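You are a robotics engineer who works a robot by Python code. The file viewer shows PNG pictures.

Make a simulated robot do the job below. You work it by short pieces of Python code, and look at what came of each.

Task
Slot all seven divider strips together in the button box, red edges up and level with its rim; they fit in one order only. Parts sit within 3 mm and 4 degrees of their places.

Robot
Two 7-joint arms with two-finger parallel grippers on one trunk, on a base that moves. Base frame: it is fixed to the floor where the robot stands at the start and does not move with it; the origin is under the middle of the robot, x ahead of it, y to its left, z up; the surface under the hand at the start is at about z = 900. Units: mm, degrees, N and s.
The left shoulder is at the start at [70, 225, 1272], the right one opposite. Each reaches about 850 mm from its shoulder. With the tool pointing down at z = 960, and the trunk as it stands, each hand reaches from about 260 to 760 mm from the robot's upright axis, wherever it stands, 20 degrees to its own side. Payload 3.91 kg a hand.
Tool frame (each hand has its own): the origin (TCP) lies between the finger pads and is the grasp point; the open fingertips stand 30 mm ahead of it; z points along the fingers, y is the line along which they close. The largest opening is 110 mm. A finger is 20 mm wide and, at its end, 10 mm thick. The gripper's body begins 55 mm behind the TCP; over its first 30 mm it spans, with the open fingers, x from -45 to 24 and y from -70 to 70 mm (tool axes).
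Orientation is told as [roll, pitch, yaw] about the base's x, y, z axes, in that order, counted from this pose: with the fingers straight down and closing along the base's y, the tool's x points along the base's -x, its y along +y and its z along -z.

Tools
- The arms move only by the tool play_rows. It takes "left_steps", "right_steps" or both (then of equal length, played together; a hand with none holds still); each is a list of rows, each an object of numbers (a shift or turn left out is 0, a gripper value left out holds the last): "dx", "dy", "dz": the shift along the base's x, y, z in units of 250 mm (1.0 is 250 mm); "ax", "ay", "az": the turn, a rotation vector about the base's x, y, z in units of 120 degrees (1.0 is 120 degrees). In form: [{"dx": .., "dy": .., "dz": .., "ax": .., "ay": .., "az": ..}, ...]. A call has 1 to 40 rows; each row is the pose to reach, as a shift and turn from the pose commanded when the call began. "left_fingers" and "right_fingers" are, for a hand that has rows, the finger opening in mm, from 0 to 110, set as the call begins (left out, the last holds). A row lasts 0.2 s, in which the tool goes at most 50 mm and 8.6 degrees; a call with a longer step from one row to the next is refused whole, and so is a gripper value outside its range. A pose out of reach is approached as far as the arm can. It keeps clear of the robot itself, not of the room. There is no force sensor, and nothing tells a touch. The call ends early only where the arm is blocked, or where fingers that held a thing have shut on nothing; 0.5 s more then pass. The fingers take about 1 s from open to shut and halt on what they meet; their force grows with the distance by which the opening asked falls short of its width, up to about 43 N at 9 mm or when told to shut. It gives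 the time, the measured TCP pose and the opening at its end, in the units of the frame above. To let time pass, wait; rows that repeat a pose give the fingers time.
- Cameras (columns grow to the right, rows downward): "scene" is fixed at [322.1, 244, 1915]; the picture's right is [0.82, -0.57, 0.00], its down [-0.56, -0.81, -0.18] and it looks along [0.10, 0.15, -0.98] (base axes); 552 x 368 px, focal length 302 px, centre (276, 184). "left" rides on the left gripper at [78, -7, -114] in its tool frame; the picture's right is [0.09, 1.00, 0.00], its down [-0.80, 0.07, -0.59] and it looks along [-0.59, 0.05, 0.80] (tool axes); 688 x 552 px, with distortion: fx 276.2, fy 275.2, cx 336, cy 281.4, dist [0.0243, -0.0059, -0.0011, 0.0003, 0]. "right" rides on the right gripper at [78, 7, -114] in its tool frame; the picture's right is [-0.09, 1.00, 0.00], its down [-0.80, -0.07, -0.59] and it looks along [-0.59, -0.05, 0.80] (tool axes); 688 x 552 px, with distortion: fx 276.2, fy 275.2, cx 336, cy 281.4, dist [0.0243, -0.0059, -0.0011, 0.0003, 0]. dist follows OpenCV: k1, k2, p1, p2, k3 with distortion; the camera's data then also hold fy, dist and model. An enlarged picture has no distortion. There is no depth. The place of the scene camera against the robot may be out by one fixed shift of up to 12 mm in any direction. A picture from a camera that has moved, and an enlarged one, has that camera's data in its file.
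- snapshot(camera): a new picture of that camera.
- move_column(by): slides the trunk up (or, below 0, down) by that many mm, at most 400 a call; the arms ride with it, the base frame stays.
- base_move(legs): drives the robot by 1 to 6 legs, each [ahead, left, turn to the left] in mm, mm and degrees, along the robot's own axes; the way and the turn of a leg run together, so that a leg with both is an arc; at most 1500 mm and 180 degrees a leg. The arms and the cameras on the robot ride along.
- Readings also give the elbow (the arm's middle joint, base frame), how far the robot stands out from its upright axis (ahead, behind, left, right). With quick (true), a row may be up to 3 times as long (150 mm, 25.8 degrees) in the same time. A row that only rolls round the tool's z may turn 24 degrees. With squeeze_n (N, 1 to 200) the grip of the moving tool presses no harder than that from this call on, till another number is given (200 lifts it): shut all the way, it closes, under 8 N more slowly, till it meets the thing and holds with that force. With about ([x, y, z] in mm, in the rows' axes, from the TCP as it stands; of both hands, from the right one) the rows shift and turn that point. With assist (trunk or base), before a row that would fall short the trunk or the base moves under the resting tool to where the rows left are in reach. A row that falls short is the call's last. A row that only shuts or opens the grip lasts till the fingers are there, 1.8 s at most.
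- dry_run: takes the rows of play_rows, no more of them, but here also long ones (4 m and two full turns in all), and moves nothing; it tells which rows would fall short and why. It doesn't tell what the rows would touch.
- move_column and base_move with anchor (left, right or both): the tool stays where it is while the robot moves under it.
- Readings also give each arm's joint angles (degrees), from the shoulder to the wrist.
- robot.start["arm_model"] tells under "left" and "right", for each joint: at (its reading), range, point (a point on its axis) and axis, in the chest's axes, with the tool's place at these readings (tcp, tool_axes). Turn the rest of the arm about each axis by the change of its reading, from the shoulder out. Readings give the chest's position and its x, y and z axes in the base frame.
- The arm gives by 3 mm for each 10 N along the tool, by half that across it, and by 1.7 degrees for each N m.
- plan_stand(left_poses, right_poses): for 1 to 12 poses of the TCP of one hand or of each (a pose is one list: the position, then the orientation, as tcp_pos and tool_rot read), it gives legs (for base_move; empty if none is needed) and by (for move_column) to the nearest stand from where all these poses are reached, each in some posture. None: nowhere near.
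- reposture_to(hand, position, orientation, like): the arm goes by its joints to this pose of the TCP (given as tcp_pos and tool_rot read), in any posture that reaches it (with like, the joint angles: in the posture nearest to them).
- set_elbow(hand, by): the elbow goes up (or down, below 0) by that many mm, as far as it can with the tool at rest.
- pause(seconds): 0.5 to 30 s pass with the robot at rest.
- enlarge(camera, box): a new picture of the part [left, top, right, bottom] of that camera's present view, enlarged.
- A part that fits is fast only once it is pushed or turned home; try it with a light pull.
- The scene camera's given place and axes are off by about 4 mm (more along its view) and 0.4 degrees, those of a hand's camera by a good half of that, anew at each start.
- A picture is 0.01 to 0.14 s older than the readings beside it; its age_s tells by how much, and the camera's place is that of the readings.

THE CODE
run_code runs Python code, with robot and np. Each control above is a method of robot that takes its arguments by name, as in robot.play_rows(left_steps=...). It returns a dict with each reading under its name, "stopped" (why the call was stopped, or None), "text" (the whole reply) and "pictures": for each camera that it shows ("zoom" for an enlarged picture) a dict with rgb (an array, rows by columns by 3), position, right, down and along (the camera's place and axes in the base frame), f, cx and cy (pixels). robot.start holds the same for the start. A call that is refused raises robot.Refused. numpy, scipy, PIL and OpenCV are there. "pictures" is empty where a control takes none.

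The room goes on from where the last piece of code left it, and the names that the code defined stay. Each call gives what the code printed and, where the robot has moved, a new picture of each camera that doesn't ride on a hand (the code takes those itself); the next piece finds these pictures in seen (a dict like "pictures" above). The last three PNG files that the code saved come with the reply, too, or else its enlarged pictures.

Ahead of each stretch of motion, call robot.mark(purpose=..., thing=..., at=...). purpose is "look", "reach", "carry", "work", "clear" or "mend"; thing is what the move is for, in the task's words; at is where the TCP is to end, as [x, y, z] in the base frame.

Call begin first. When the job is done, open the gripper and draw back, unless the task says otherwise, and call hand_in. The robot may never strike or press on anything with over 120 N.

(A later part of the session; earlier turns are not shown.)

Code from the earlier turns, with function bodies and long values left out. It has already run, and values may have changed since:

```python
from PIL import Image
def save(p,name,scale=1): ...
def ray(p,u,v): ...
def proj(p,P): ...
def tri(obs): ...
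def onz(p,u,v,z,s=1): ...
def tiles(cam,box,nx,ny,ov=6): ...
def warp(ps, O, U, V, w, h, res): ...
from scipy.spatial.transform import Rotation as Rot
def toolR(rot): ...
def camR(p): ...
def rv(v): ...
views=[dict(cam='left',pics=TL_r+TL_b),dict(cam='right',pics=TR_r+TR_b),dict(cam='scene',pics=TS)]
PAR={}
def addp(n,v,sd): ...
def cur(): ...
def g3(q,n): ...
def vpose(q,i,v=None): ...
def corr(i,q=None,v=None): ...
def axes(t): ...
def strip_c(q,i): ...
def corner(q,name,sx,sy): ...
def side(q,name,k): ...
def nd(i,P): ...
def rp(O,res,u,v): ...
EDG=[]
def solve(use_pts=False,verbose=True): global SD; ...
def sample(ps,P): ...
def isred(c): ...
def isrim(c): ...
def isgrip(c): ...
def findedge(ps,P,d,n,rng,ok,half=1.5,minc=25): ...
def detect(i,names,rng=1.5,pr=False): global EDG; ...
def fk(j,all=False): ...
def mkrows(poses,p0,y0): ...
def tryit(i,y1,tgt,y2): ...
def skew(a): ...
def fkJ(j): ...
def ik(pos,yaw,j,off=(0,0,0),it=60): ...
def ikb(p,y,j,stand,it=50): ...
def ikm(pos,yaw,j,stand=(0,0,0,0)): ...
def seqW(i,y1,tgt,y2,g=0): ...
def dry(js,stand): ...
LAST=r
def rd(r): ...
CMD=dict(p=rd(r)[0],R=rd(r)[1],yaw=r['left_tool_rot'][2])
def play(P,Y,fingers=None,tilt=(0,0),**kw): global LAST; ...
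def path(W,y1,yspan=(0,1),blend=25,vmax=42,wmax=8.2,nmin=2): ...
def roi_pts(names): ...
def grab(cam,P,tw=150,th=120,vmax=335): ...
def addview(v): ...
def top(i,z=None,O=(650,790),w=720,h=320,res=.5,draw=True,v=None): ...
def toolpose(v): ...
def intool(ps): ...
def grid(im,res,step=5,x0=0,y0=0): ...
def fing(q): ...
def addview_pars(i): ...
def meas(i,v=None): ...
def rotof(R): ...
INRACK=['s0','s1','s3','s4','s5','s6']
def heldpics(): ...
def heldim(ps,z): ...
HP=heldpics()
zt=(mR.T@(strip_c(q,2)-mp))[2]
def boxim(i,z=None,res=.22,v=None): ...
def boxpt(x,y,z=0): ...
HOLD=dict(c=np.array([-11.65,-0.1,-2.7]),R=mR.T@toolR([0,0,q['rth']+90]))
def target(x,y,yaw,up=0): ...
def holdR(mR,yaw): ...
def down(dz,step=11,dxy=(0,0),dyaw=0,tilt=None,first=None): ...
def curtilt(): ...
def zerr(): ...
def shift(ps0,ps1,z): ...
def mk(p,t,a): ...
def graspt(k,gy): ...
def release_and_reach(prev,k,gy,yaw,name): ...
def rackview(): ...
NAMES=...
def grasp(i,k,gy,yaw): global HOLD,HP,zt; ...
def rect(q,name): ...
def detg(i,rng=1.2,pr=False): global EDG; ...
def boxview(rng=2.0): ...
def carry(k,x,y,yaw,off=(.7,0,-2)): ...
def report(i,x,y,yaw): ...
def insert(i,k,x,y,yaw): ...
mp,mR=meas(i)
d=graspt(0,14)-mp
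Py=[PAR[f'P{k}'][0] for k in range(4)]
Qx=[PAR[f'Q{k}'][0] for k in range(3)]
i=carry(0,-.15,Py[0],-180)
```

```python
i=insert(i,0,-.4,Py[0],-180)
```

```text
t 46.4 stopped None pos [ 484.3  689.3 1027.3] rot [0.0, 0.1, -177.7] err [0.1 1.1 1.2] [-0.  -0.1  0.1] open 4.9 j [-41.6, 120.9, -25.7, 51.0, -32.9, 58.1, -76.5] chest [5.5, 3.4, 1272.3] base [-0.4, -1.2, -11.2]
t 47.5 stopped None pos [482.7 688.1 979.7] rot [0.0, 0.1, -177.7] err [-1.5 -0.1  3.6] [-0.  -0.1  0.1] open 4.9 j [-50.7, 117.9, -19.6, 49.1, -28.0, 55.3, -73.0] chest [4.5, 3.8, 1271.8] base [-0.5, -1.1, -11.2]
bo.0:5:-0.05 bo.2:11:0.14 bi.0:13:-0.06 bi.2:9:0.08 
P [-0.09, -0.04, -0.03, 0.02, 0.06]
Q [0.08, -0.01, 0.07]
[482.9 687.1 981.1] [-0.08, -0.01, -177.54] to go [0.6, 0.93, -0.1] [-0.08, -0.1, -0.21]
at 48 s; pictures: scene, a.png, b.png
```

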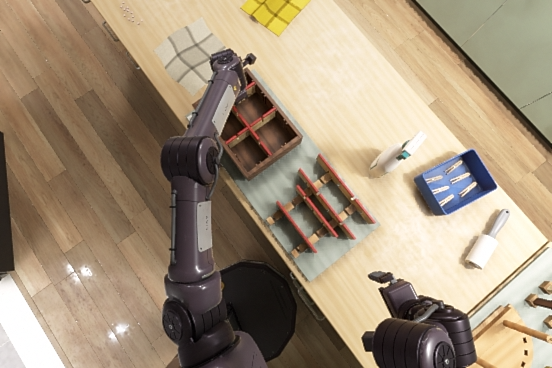

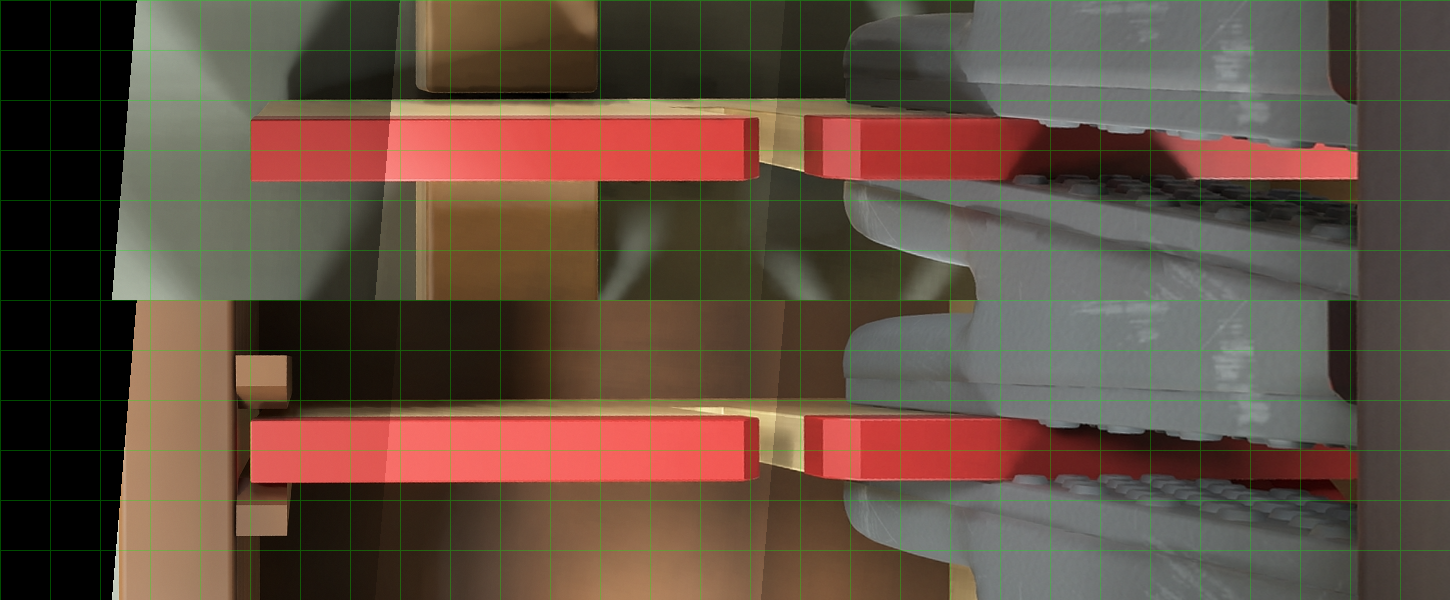

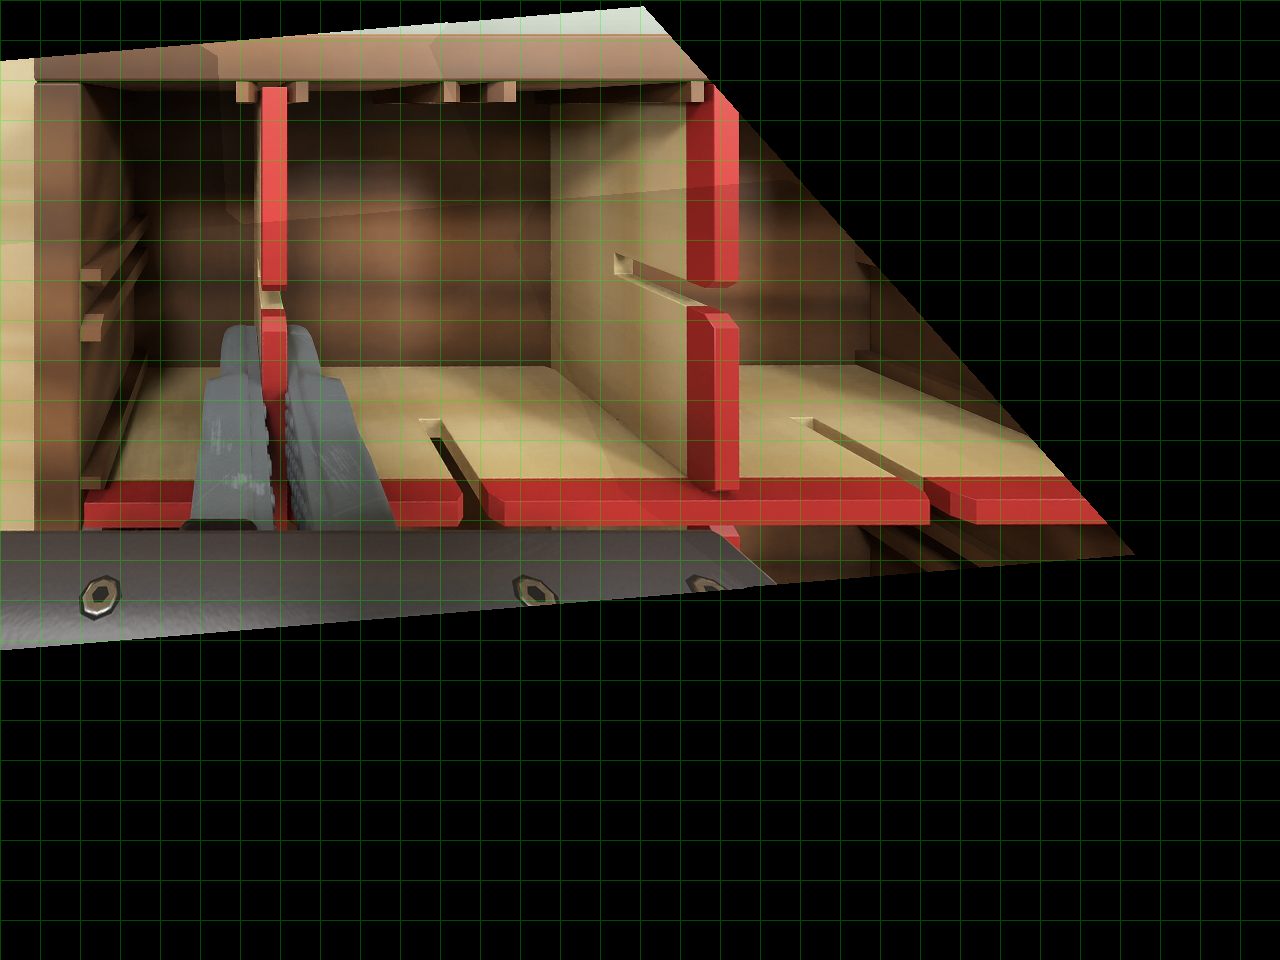

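```python
i=release_and_reach(NAMES[0],4,4,-90,NAMES[4])
mp,mR=meas(i);d=graspt(4,4)-mp;print(mp,rotof(mR),d)
if np.linalg.norm(d[:2])<5 and np.linalg.norm(mp-rd(LAST)[0])<3: i=grasp(i,4,4,-90)
```

```text
t 48.7 stopped None pos [482.7 686.8 977.9] rot [0.0, -0.1, -177.7] err [-1.5 -1.4  1.8] [-0.1  0.1  0.1] open 21.8 j [-50.9, 117.8, -19.4, 49.3, -28.0, 55.0, -72.9] chest [5.1, 2.5, 1270.4] base [-0.4, -1.2, -11.2]
t 52.7 stopped None pos [ 528.4  235.6 1021.7] rot [-0.2, 0.0, -88.0] err [-0.1 -1.1  2.8] [-0.   0.2 -0.2] open 21.8 j [-42.9, 132.8, 26.9, 105.3, -58.4, 22.5, 60.4] chest [5.6, 2.1, 1270.5] base [-0.4, -1.2, -11.2]
s1.1:16:0.02 s3.1:13:0.02 s3.2:1:0.01 s4.0:16:-0.05 s4.1:15:-0.07 s6.0:14:-0.07 s6.1:17:-0.05 
[ 527.9  235.4 1022.3] [-0.2, -0.03, -87.96] [ -0.7   1.3 -51.3]
t 53.9 stopped None pos [528.4 236.9 967.7] rot [-0.1, -0.1, -87.6] err [ 0.6 -1.1  0.2] [-0.1  0.2 -0.1] open 21.8 j [-50.8, 133.3, 26.4, 103.5, -52.6, 17.8, 61.6] chest [5.6, 1.9, 1270.5] base [-0.4, -1.2, -11.2]
Traceback (most recent call last):
  File "code30", line 4, in <module>
    if np.linalg.norm(d[:2])<5 and np.linalg.norm(mp-rd(LAST)[0])<3: i=grasp(i,4,4,-90)
                                                                       ~~~~~^^^^^^^^^^^
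  File "code24", line 9, in grasp
    assert r['stopped'] is None and np.linalg.norm(rd(r)[0]-g)<3.2, rd(r)[0]-g
           ^^^^^^^^^^^^^^^^^^^^^^^^^^^^^^^^^^^^^^^^^^^^^^^^^^^^^^^
AssertionError: [ 1.2  0.2 -3.3]
at 54 s; pictures: scene, 337_zoom.png, 338_zoom.png, 339_zoom.png
```

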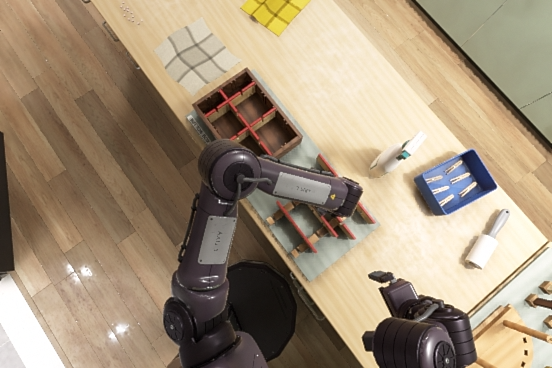

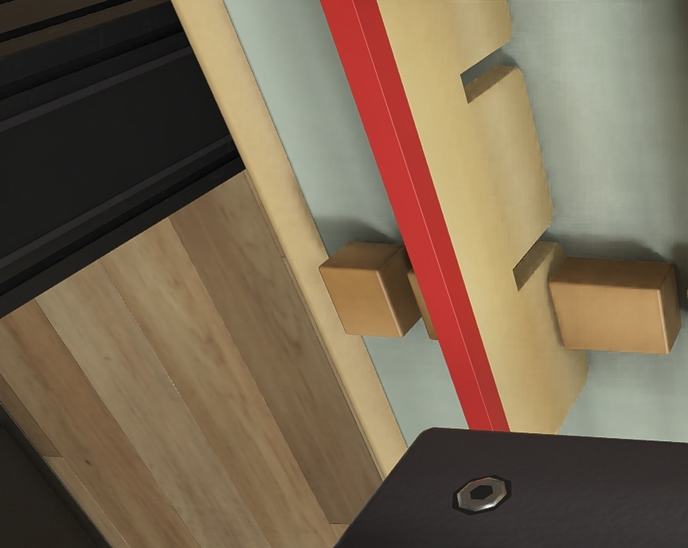

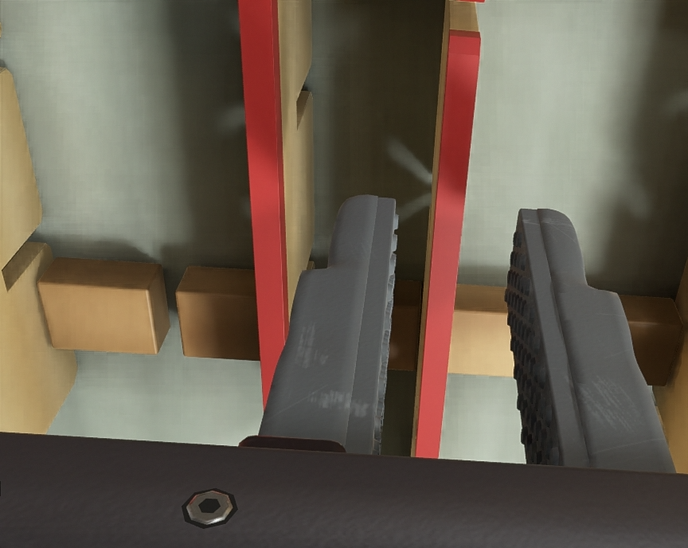

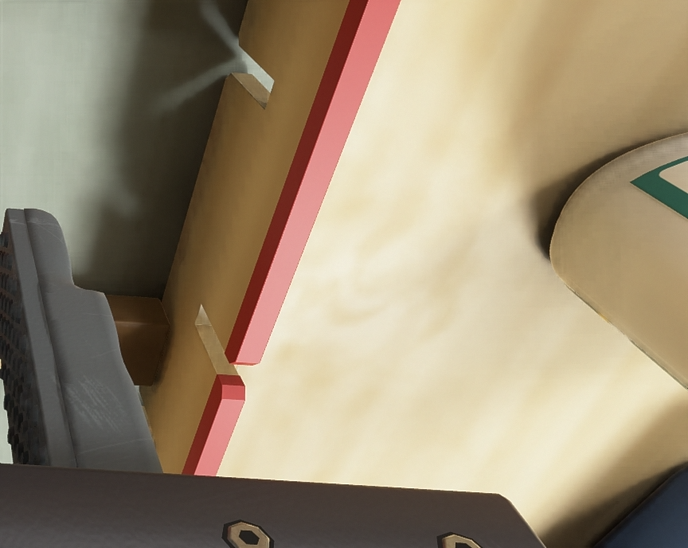

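```python
def close(k,yaw):
    global HP,zt,HOLD
    i0=rackview();mp,mR=meas(i0);print('before closing',(mR.T@(strip_c(cur(),k)-mp)).round(2).tolist())
    r=play([CMD['p']],[CMD['yaw']],fingers=0,tilt=None)
    i=addview(grab('left',roi_pts(INRACK),200,170));INRACK.remove(f's{k}')
    use=INRACK if len(INRACK)>=3 else INRACK+[f's{k}']
    detect(i,use,2.2);solve(verbose=False);detect(i,use,1.,True);solve(verbose=False)
    mp,mR=meas(i);q=cur();HOLD=dict(c=mR.T@(strip_c(q,k)-mp),R=holdR(mR,q['rth']+yaw));zt=HOLD['c'][2]
    print(mp,rotof(mR),'strip centre in tool',HOLD['c'].round(2).tolist())
    HP=heldpics();Image.fromarray(heldim(HP,zt)).save('a.png');save(views[i]['full'],'b.png',1.3)
    return i
def grasp(i,k,gy,yaw):
    mp,mR=meas(i);g=graspt(k,gy);d=g-mp;q=cur()
    er=Rot.from_matrix(toolR([0,0,q['rth']+yaw])@mR.T).as_rotvec(degrees=True)
    mk('reach',NAMES[k],g)
    P,Y=path([CMD['p']+[d[0],d[1],-18],CMD['p']+d],CMD['yaw']+er[2],vmax=22)
    r=play(P,Y,tilt=tuple(curtilt()+.5*er[:2]));e=rd(r)[0]-g
    assert r['stopped'] is None and np.linalg.norm(e[:2])<3.5 and abs(e[2])<6, e
    return close(k,yaw)
i=close(4,-90)
```

```text
s1.1:12:0.05 s3.0:9:-0.10 s3.1:8:0.16 s4.0:8:-0.16 s4.1:10:0.05 s6.0:13:-0.03 s6.1:13:-0.07 
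before closing [-4.52, -0.91, -3.68]
t 54.7 stopped None pos [528.7 238.1 969.2] rot [-0.2, -0.2, -87.6] err [0.9 0.1 1.7] [-0.2  0.3 -0.1] open 5.4 j [-50.9, 133.3, 26.4, 103.2, -52.5, 18.0, 61.5] chest [5.6, 1.9, 1270.5] base [-0.5, -1.2, -11.2]
s1.1:12:-0.03 s3.0:9:0.04 s3.1:10:0.01 s6.0:13:-0.05 s6.1:13:-0.04 
[528.2 237.6 969.2] [-0.29, -0.04, -87.52] strip centre in tool [-4.84, -1.13, -4.16]
at 55 s; pictures: scene, a.png, b.png
```

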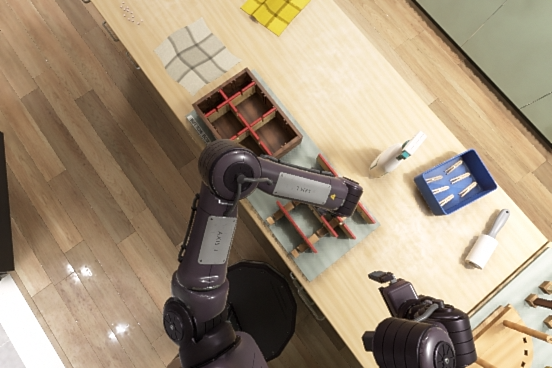

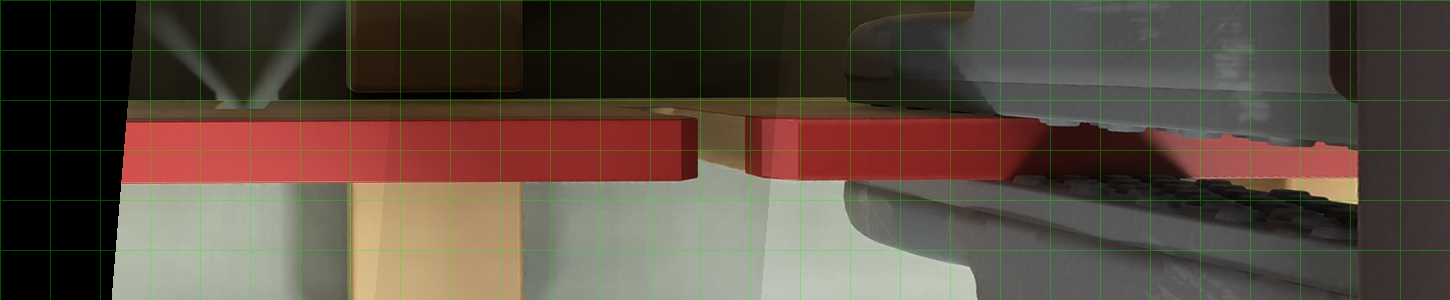

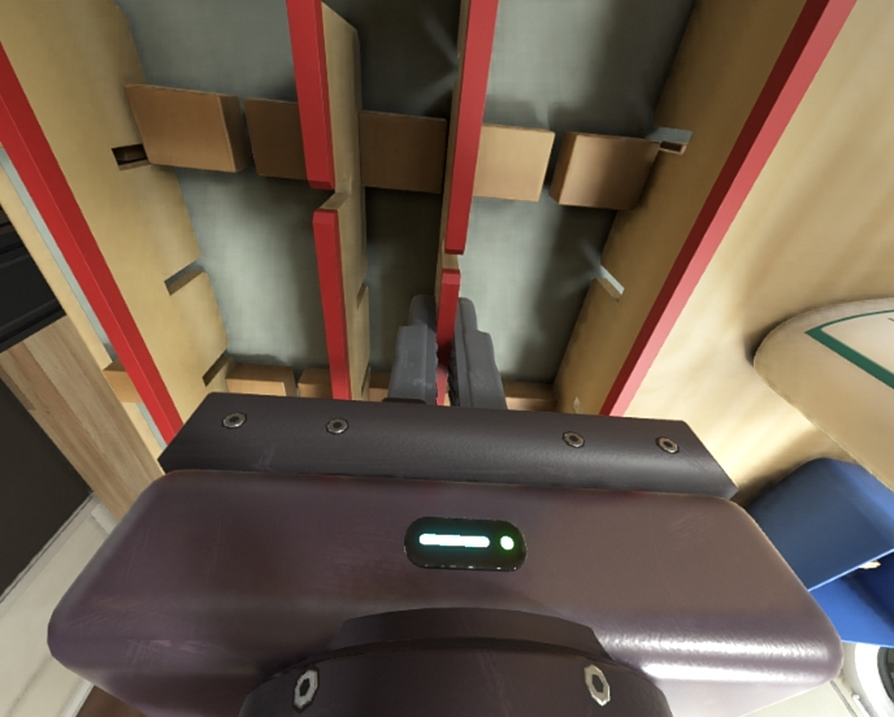

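```python
HOLD['c'][:]=[-4.3,0,-3.8];zt=-3.8
i=carry(4,Qx[2],0,-90)
```

```text
t 58.4 stopped None pos [ 516.   603.7 1049.6] rot [-0.1, 0.0, -87.6] err [-1.5  2.2  0.3] [-0.   0.1  0.1] open 5.3 j [-34.3, 119.5, -5.4, 59.4, -63.1, 41.9, 1.4] chest [5.5, 4.5, 1272.3] base [-0.4, -1.2, -11.2]
bo.0:20:-0.20 bo.1:20:0.08 bi.0:19:-0.19 bi.1:16:0.10 
P [0.02, 0.02, 0.0, -0.02, 0.0, -0.04, 0.01, -0.02, -0.06, 0.01, 0.06, 0.02]
[ 517.   603.2 1050.7] [-0.12, 0.01, -87.58] to go [-0.18, -1.7, -69.4] [-0.05, -0.12, -0.15]
at 58 s; pictures: scene, a.png, b.png
```

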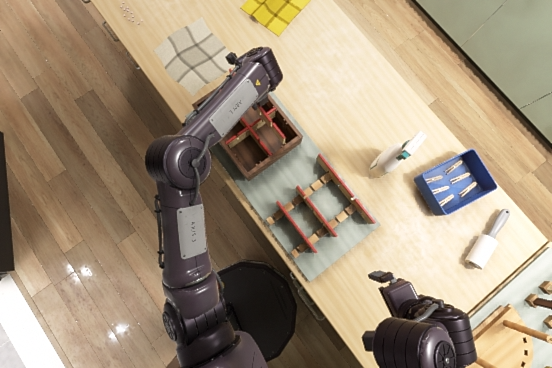

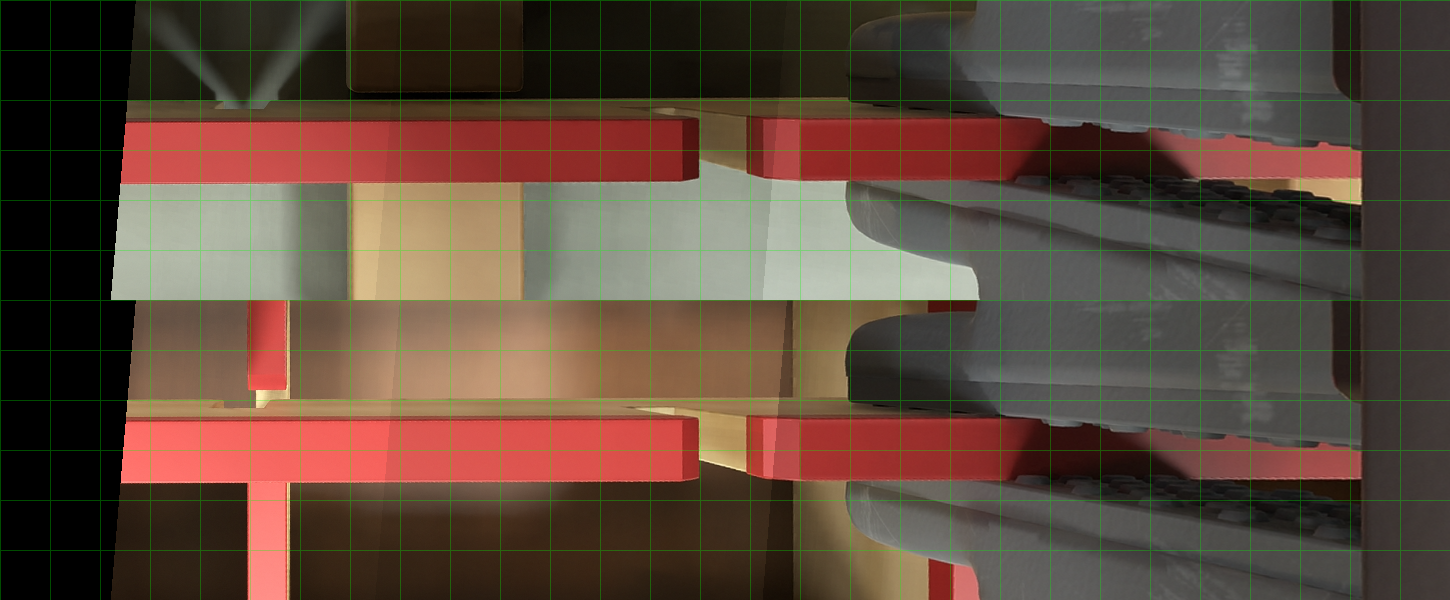

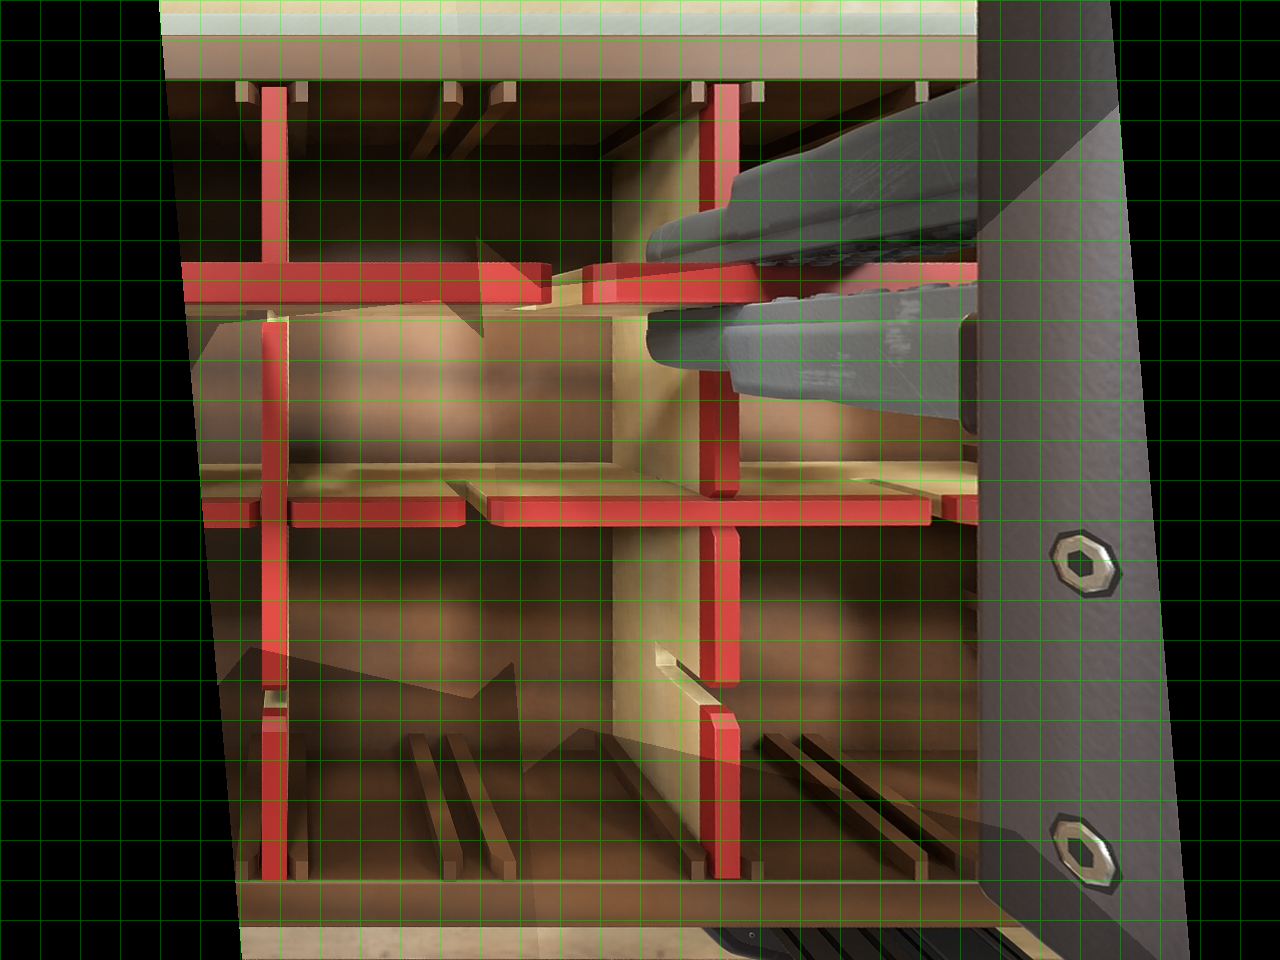

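```python
i=insert(i,4,Qx[2]-.3,-.2,-90)
```

```text
t 59.3 stopped None pos [ 516.   601.1 1029.5] rot [0.0, -0.6, -87.7] err [-1.   1.5  1.6] [-0.6  0.1  0.2] open 5.4 j [-36.2, 117.8, -4.0, 60.0, -61.0, 40.7, 2.8] chest [4.9, 4.2, 1272.7] base [-0.4, -1.1, -11.1]
t 60.5 stopped None pos [517.1 600.7 981.7] rot [-0.1, 1.1, -87.4] err [0.1 1.1 3.8] [1.1 0.3 0.5] open 5.4 j [-44.7, 115.8, 0.1, 60.4, -54.5, 36.9, 7.4] chest [3.4, 2.6, 1273.2] base [-0.5, -1.2, -11.2]
bo.0:11:-0.23 bo.1:7:0.14 bi.0:7:-0.20 bi.1:8:0.16 
P [0.09, -0.0, -0.05, 0.04, -0.06, -0.03]
[517.1 600.  981.3] [-0.11, 1.03, -87.45] to go [-0.55, 1.3, 0.02] [-1.06, -0.16, -0.28]
at 61 s; pictures: scene, a.png, b.png
```

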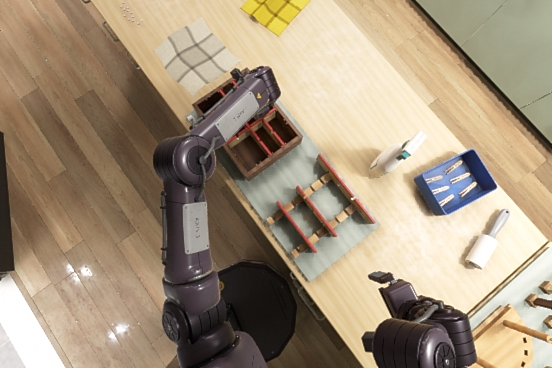

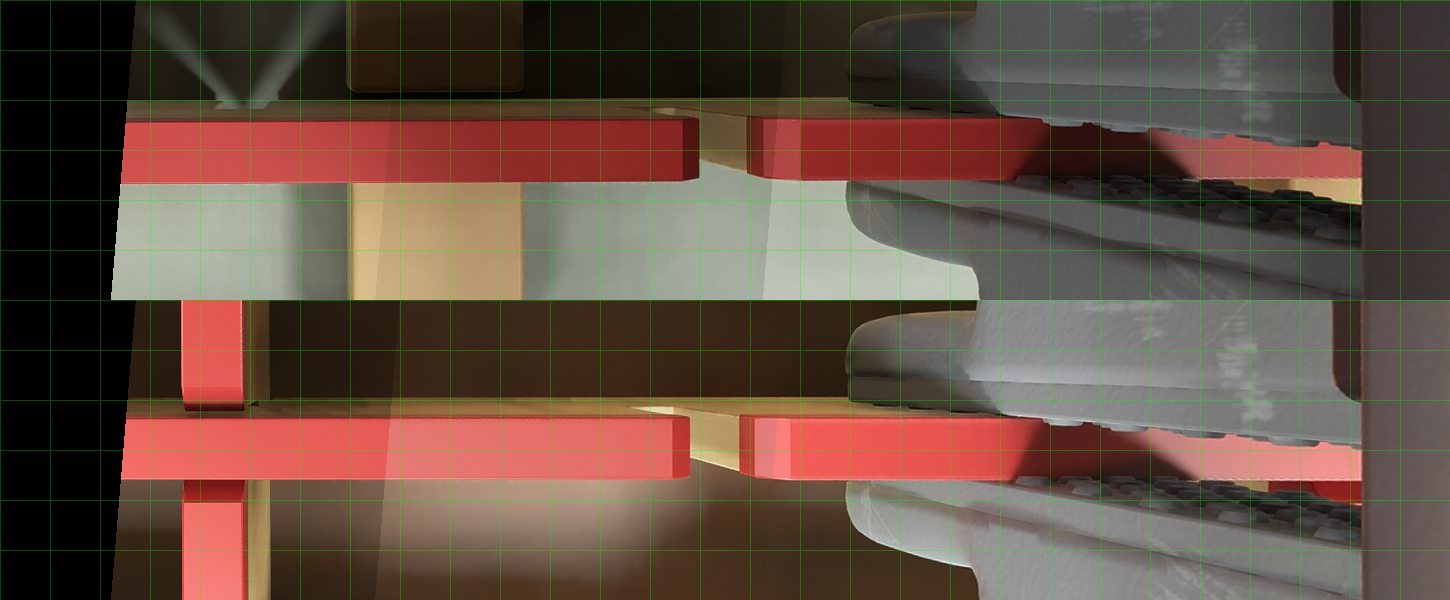

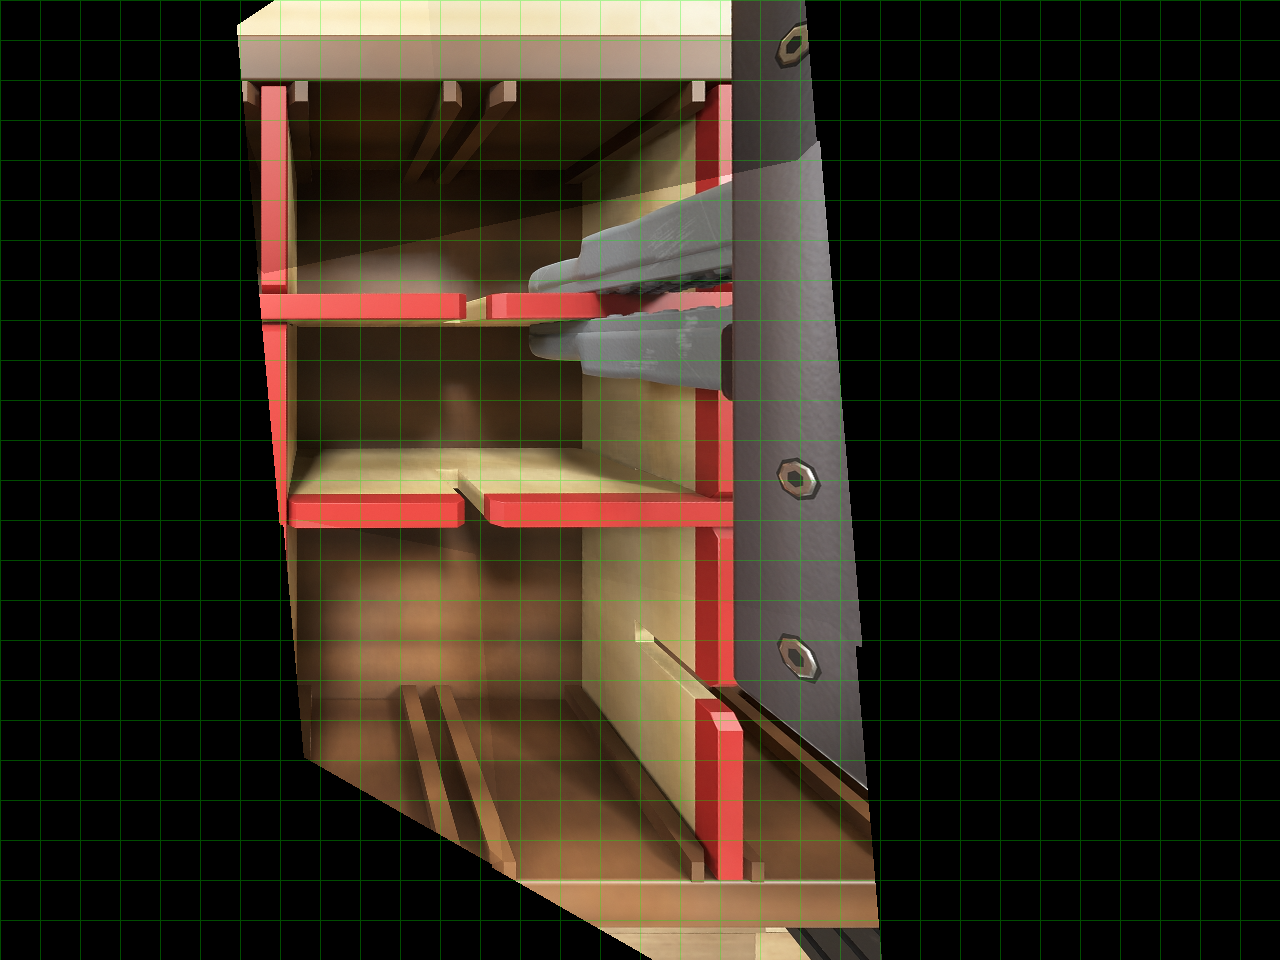

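```python
i=release_and_reach(NAMES[4],3,-14,-270,NAMES[3])
mp,mR=meas(i);d=graspt(3,-14)-mp;print(mp,rotof(mR),d)
v=grab('scene',roi_pts(['bo']));Image.fromarray(grid(boxim(5,res=.25,v=v),.25,10)).save('c.png')
pr=robot.enlarge(camera='scene',box=[355,120,440,190])['pictures']['zoom'];save(pr,'b.png',1.5)
save(views[i]['full'],'a.png',1.3)
```

```text
t 61.6 stopped None pos [517.2 599.1 978.2] rot [-0.1, 0.0, -88.0] err [ 0.2 -0.5  0.3] [ 0.   0.2 -0.1] open 22.2 j [-44.7, 115.5, 0.1, 60.4, -54.3, 37.7, 6.9] chest [5.5, 3.0, 1272.1] base [-0.4, -1.2, -11.2]
t 67.1 stopped None pos [ 487.5  216.3 1021.4] rot [0.1, 0.2, 92.3] err [-1.9 -0.9  2.5] [-0.2 -0.   0.1] open 22.2 j [-36.9, 134.0, 22.2, 115.5, -54.2, 20.8, -111.5] chest [5.3, 2.1, 1271.2] base [-0.4, -1.2, -11.2]
s1.1:15:-0.01 s1.3:1:-0.00 s3.0:13:0.06 s3.1:14:0.08 s3.3:1:0.03 s6.0:15:-0.03 s6.1:15:-0.05 
[ 486.9  216.6 1020.9] [0.03, 0.28, 92.38] [  0.9   0.5 -50. ]
at 67 s; pictures: scene, c.png, b.png, a.png
```

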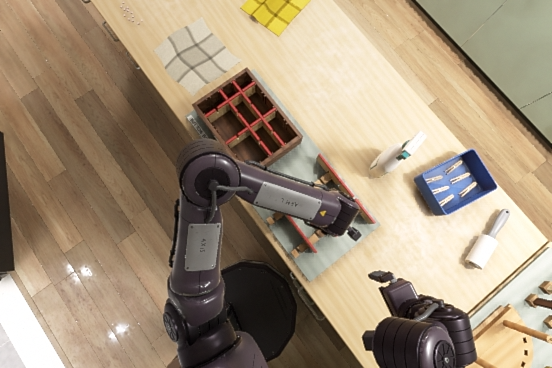

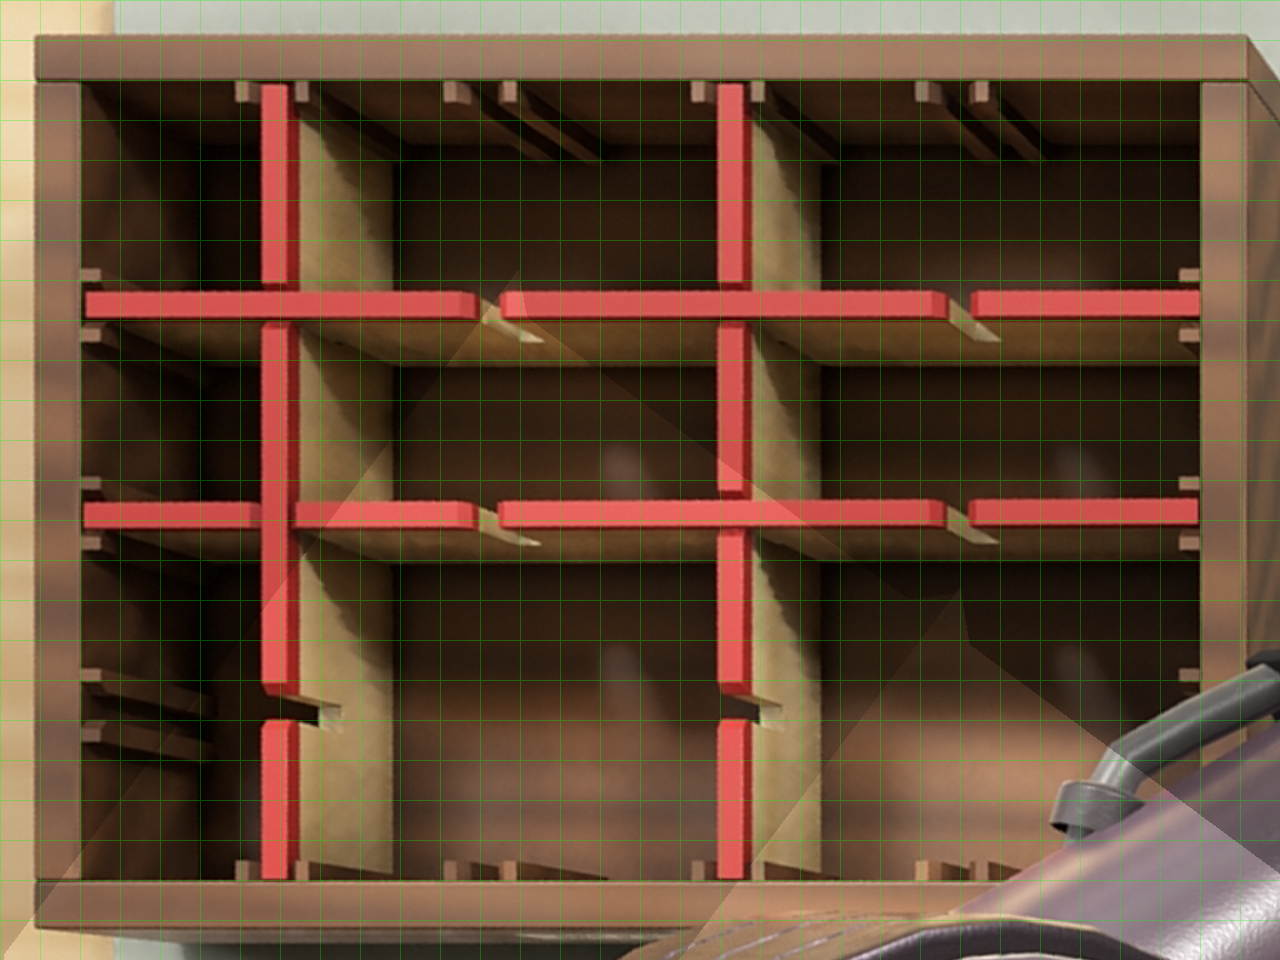

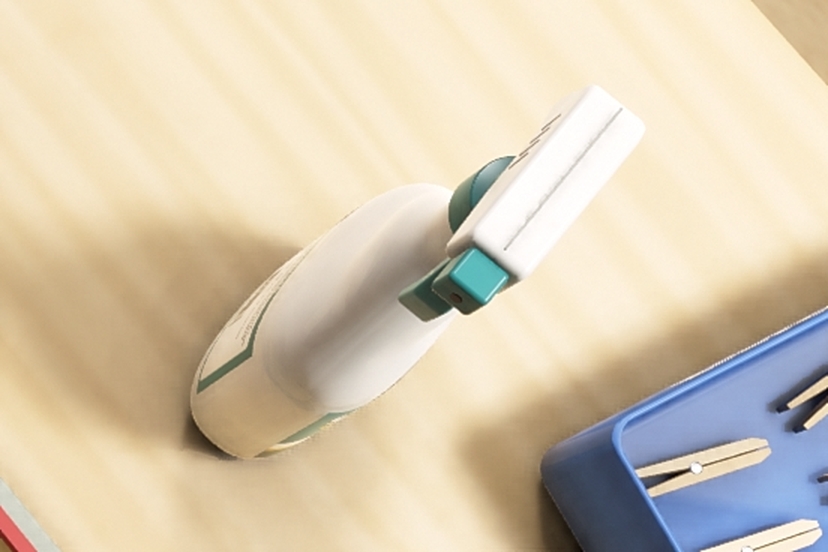

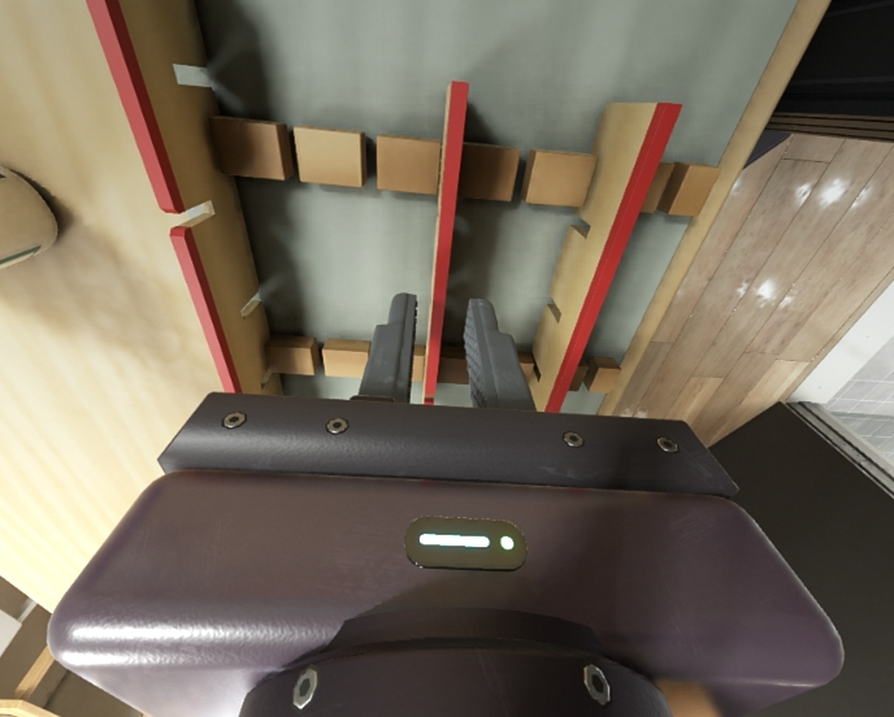

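```python
for z in (1100,1130,1160,1190): print(z,'nozzle',onz(pr,462,291,z,1.5),'cap',onz(pr,492,196,z-45,1.5),'back',onz(pr,620,104,z+8,1.5))
print('foot',onz(pr,215,448,908,1.5))
i=grasp(i,3,-14,-270)
```

```text
1100 nozzle [ 743.7  225.7 1100. ] cap [ 799.8  246.9 1055. ] back [ 829.3  247.  1108. ]
1130 nozzle [ 728.2  226.4 1130. ] cap [ 783.1  246.8 1085. ] back [ 810.5  246.9 1138. ]
1160 nozzle [ 712.7  227.1 1160. ] cap [ 766.4  246.7 1115. ] back [ 791.6  246.8 1168. ]
1190 nozzle [ 697.2  227.7 1190. ] cap [ 749.8  246.6 1145. ] back [ 772.8  246.7 1198. ]
foot [711.1 228.2 908. ]
t 69.0 stopped None pos [490.2 217.7 970.9] rot [0.2, 0.0, 92.1] err [-0.2  0.1  2. ] [-0.2  0.1 -0. ] open 22.2 j [-45.6, 135.5, 21.7, 113.0, -48.4, 15.6, -111.1] chest [5.2, 1.8, 1271.2] base [-0.5, -1.2, -11.2]
s1.1:7:0.05 s1.3:1:0.01 s3.0:10:0.22 s3.1:11:0.13 s3.3:1:0.01 s6.0:12:-0.05 s6.1:12:-0.00 
before closing [-15.08, 0.68, -2.84]
t 69.7 stopped None pos [489.8 218.2 970.8] rot [0.3, 0.1, 92.1] err [-0.6  0.6  1.9] [-0.3  0.2 -0. ] open 5.3 j [-45.6, 135.4, 21.7, 112.9, -48.5, 15.8, -111.1] chest [5.0, 1.8, 1271.1] base [-0.5, -1.2, -11.2]
s1.1:7:0.15 s1.3:1:0.02 s6.0:12:-0.03 s6.1:11:0.08 s3.0:7:0.19 s3.1:7:0.00 s3.3:1:0.03 
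[487.8 216.3 970.2] [-0.43, 0.15, 92.16] strip centre in tool [-14.75, -0.23, -3.05]
at 70 s; pictures: scene, a.png, b.png
```

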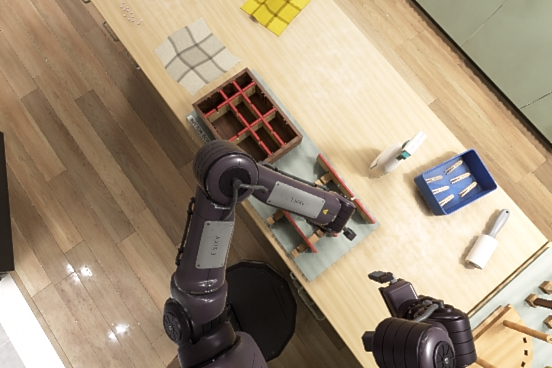

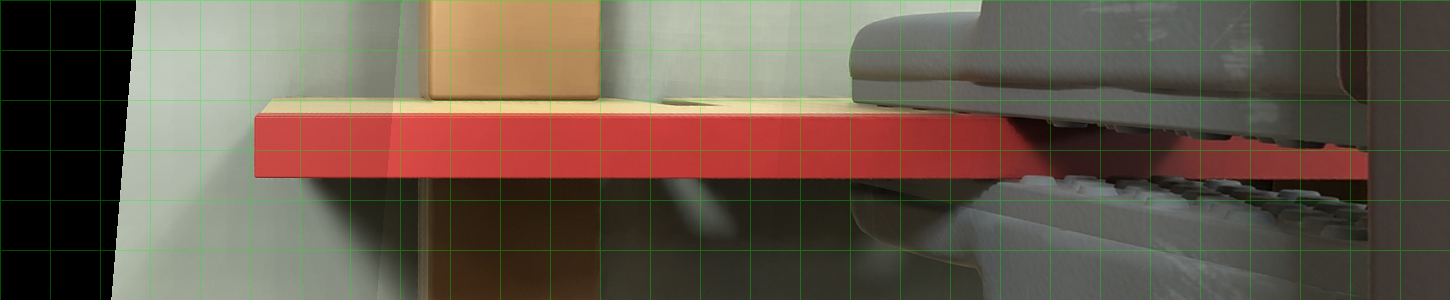

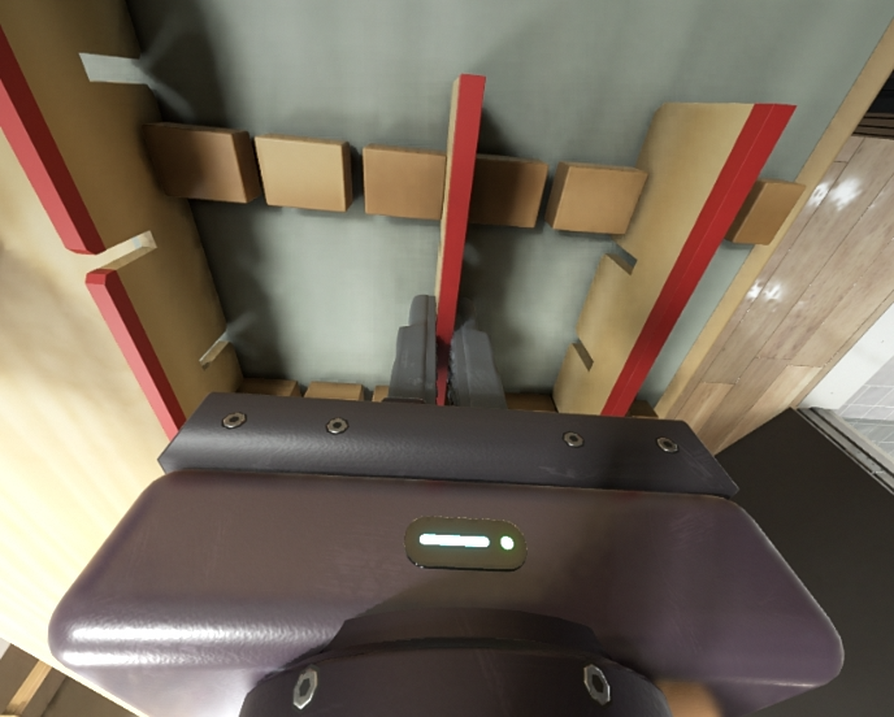

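```python
EDG[:]=[e for e in EDG if not(e[0]==i and e[1]=='s3')]
HOLD['c'][:]=[-14.7,-.05,-3.0]
i=carry(3,-.25,Py[3]-.3,-180,off=(1.2,-.6,-2))
```

```text
t 73.9 stopped None pos [ 491.3  516.6 1050. ] rot [-0.1, 0.0, -177.7] err [-0.7 -0.7  0.1] [0.1 0.  0. ] open 5.3 j [-10.1, 115.1, -11.7, 84.8, -69.2, 26.3, -77.0] chest [5.3, 2.9, 1271.5] base [-0.4, -1.2, -11.2]
bo.0:17:0.04 bo.1:5:0.11 bo.2:12:0.22 bo.3:18:0.03 bi.0:18:-0.06 bi.1:5:0.34 bi.2:10:0.37 bi.3:14:0.10 
P [0.08, 0.16, 0.03, 0.01, -0.05, -0.05, -0.08]
Q [-0.15, -0.18, -0.04, -0.03, -0.08, -0.09, -0.04, -0.03, -0.07, -0.04, -0.03]
[ 491.6  515.9 1050.3] [-0.23, 0.15, -177.63] to go [-0.95, 2.08, -68.18] [-0.23, -0.01, -0.1]
at 74 s; pictures: scene, a.png, b.png
```

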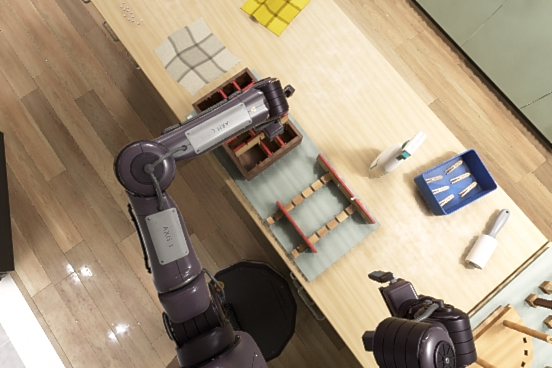

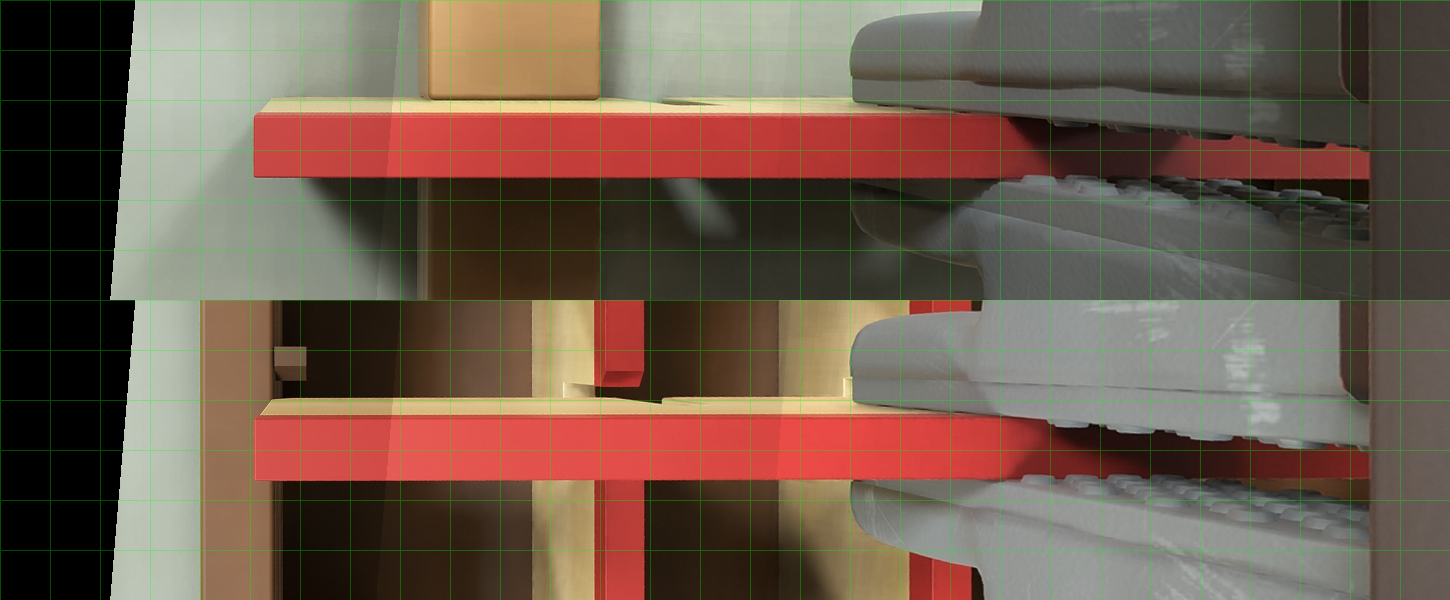

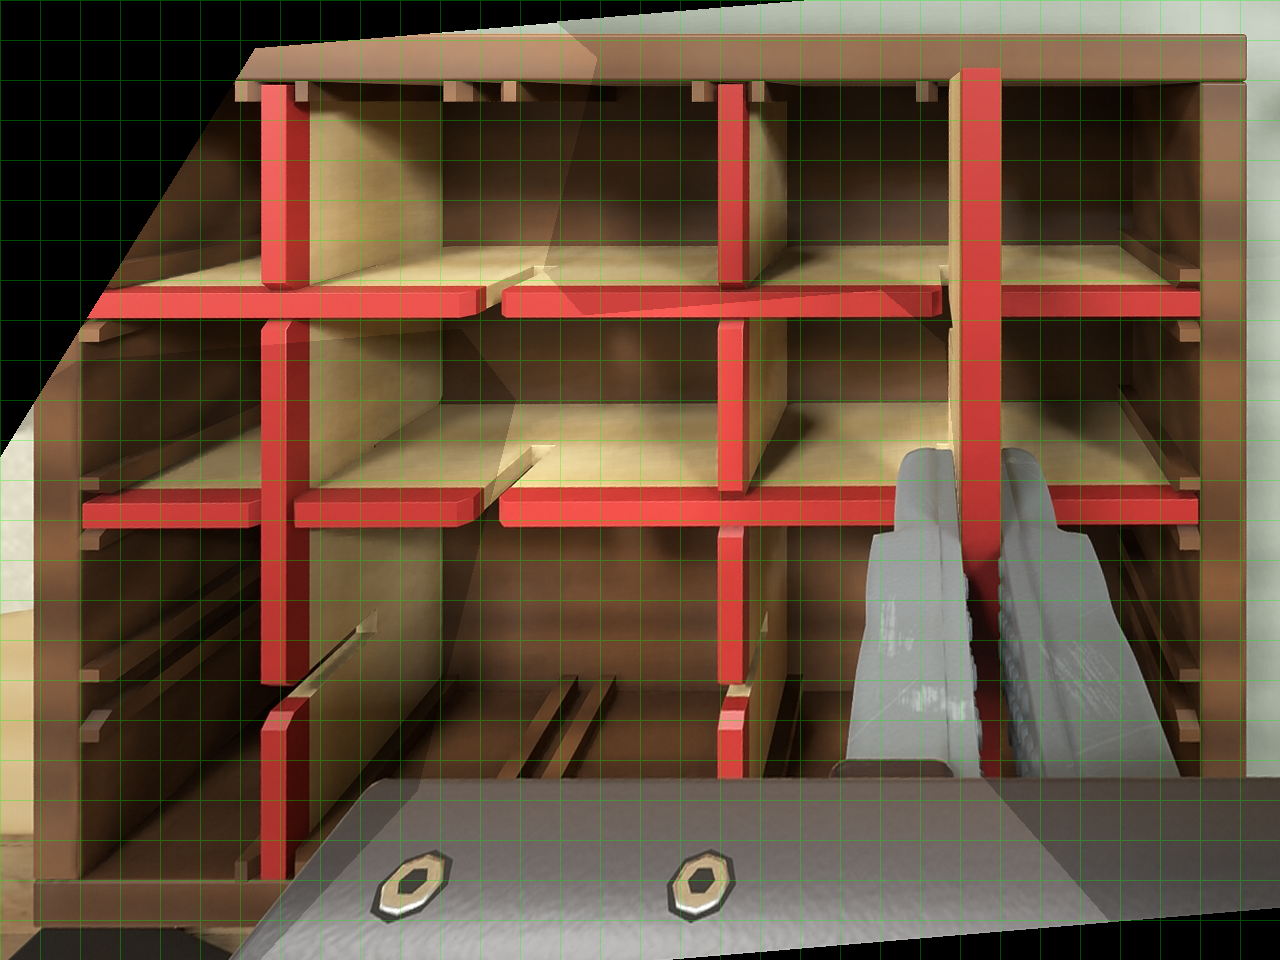

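```python
def insert(i,k,x,y,yaw):
    mp,mR=meas(i);tg,tR=target(x,y,yaw);d=tg-mp;er=Rot.from_matrix(tR@mR.T).as_rotvec(degrees=True)
    assert np.linalg.norm(d[:2])<5 and -78<d[2]<-64 and abs(er).max()<1.2,(d,er)
    mk('work',NAMES[k],tg);z0=zerr()
    r=down(d[2]+48,6,d[:2],er[2],tuple(curtilt()+er[:2]),first=max(2,-d[2]-66))
    if r['stopped'] is None and zerr()-z0<3.5: r=down(-50,10)
    else: print('NOT FREE')
    i=boxview();report(i,x,y,yaw);return i
i=insert(i,3,-.25,Py[3]-.3,-180)
```

```text
t 75.1 stopped None pos [ 490.6  519.9 1030.9] rot [-0.1, 0.0, -177.7] err [-0.4  0.5  1.1] [0.3 0.  0.1] open 5.3 j [-11.7, 113.6, -11.9, 84.6, -67.4, 24.9, -76.8] chest [5.3, 3.0, 1271.5] base [-0.4, -1.2, -11.2]
t 76.4 stopped None pos [490.6 518.8 981. ] rot [0.0, 0.1, -177.7] err [-0.4 -0.6  1.2] [ 0.2 -0.1  0.1] open 5.3 j [-19.4, 109.9, -9.2, 83.3, -62.1, 21.8, -75.8] chest [5.4, 2.9, 1270.8] base [-0.4, -1.2, -11.2]
bo.0:4:0.01 bo.3:12:0.08 bi.0:12:-0.00 bi.3:7:0.05 
P [-0.0, -0.0, -0.08, -0.1]
Q [-0.14, -0.05, -0.04]
[489.9 518.4 982.2] [-0.06, 0.21, -177.56] to go [0.85, -0.46, -0.08] [-0.06, 0.06, -0.16]
at 76 s; pictures: scene, a.png, b.png
```

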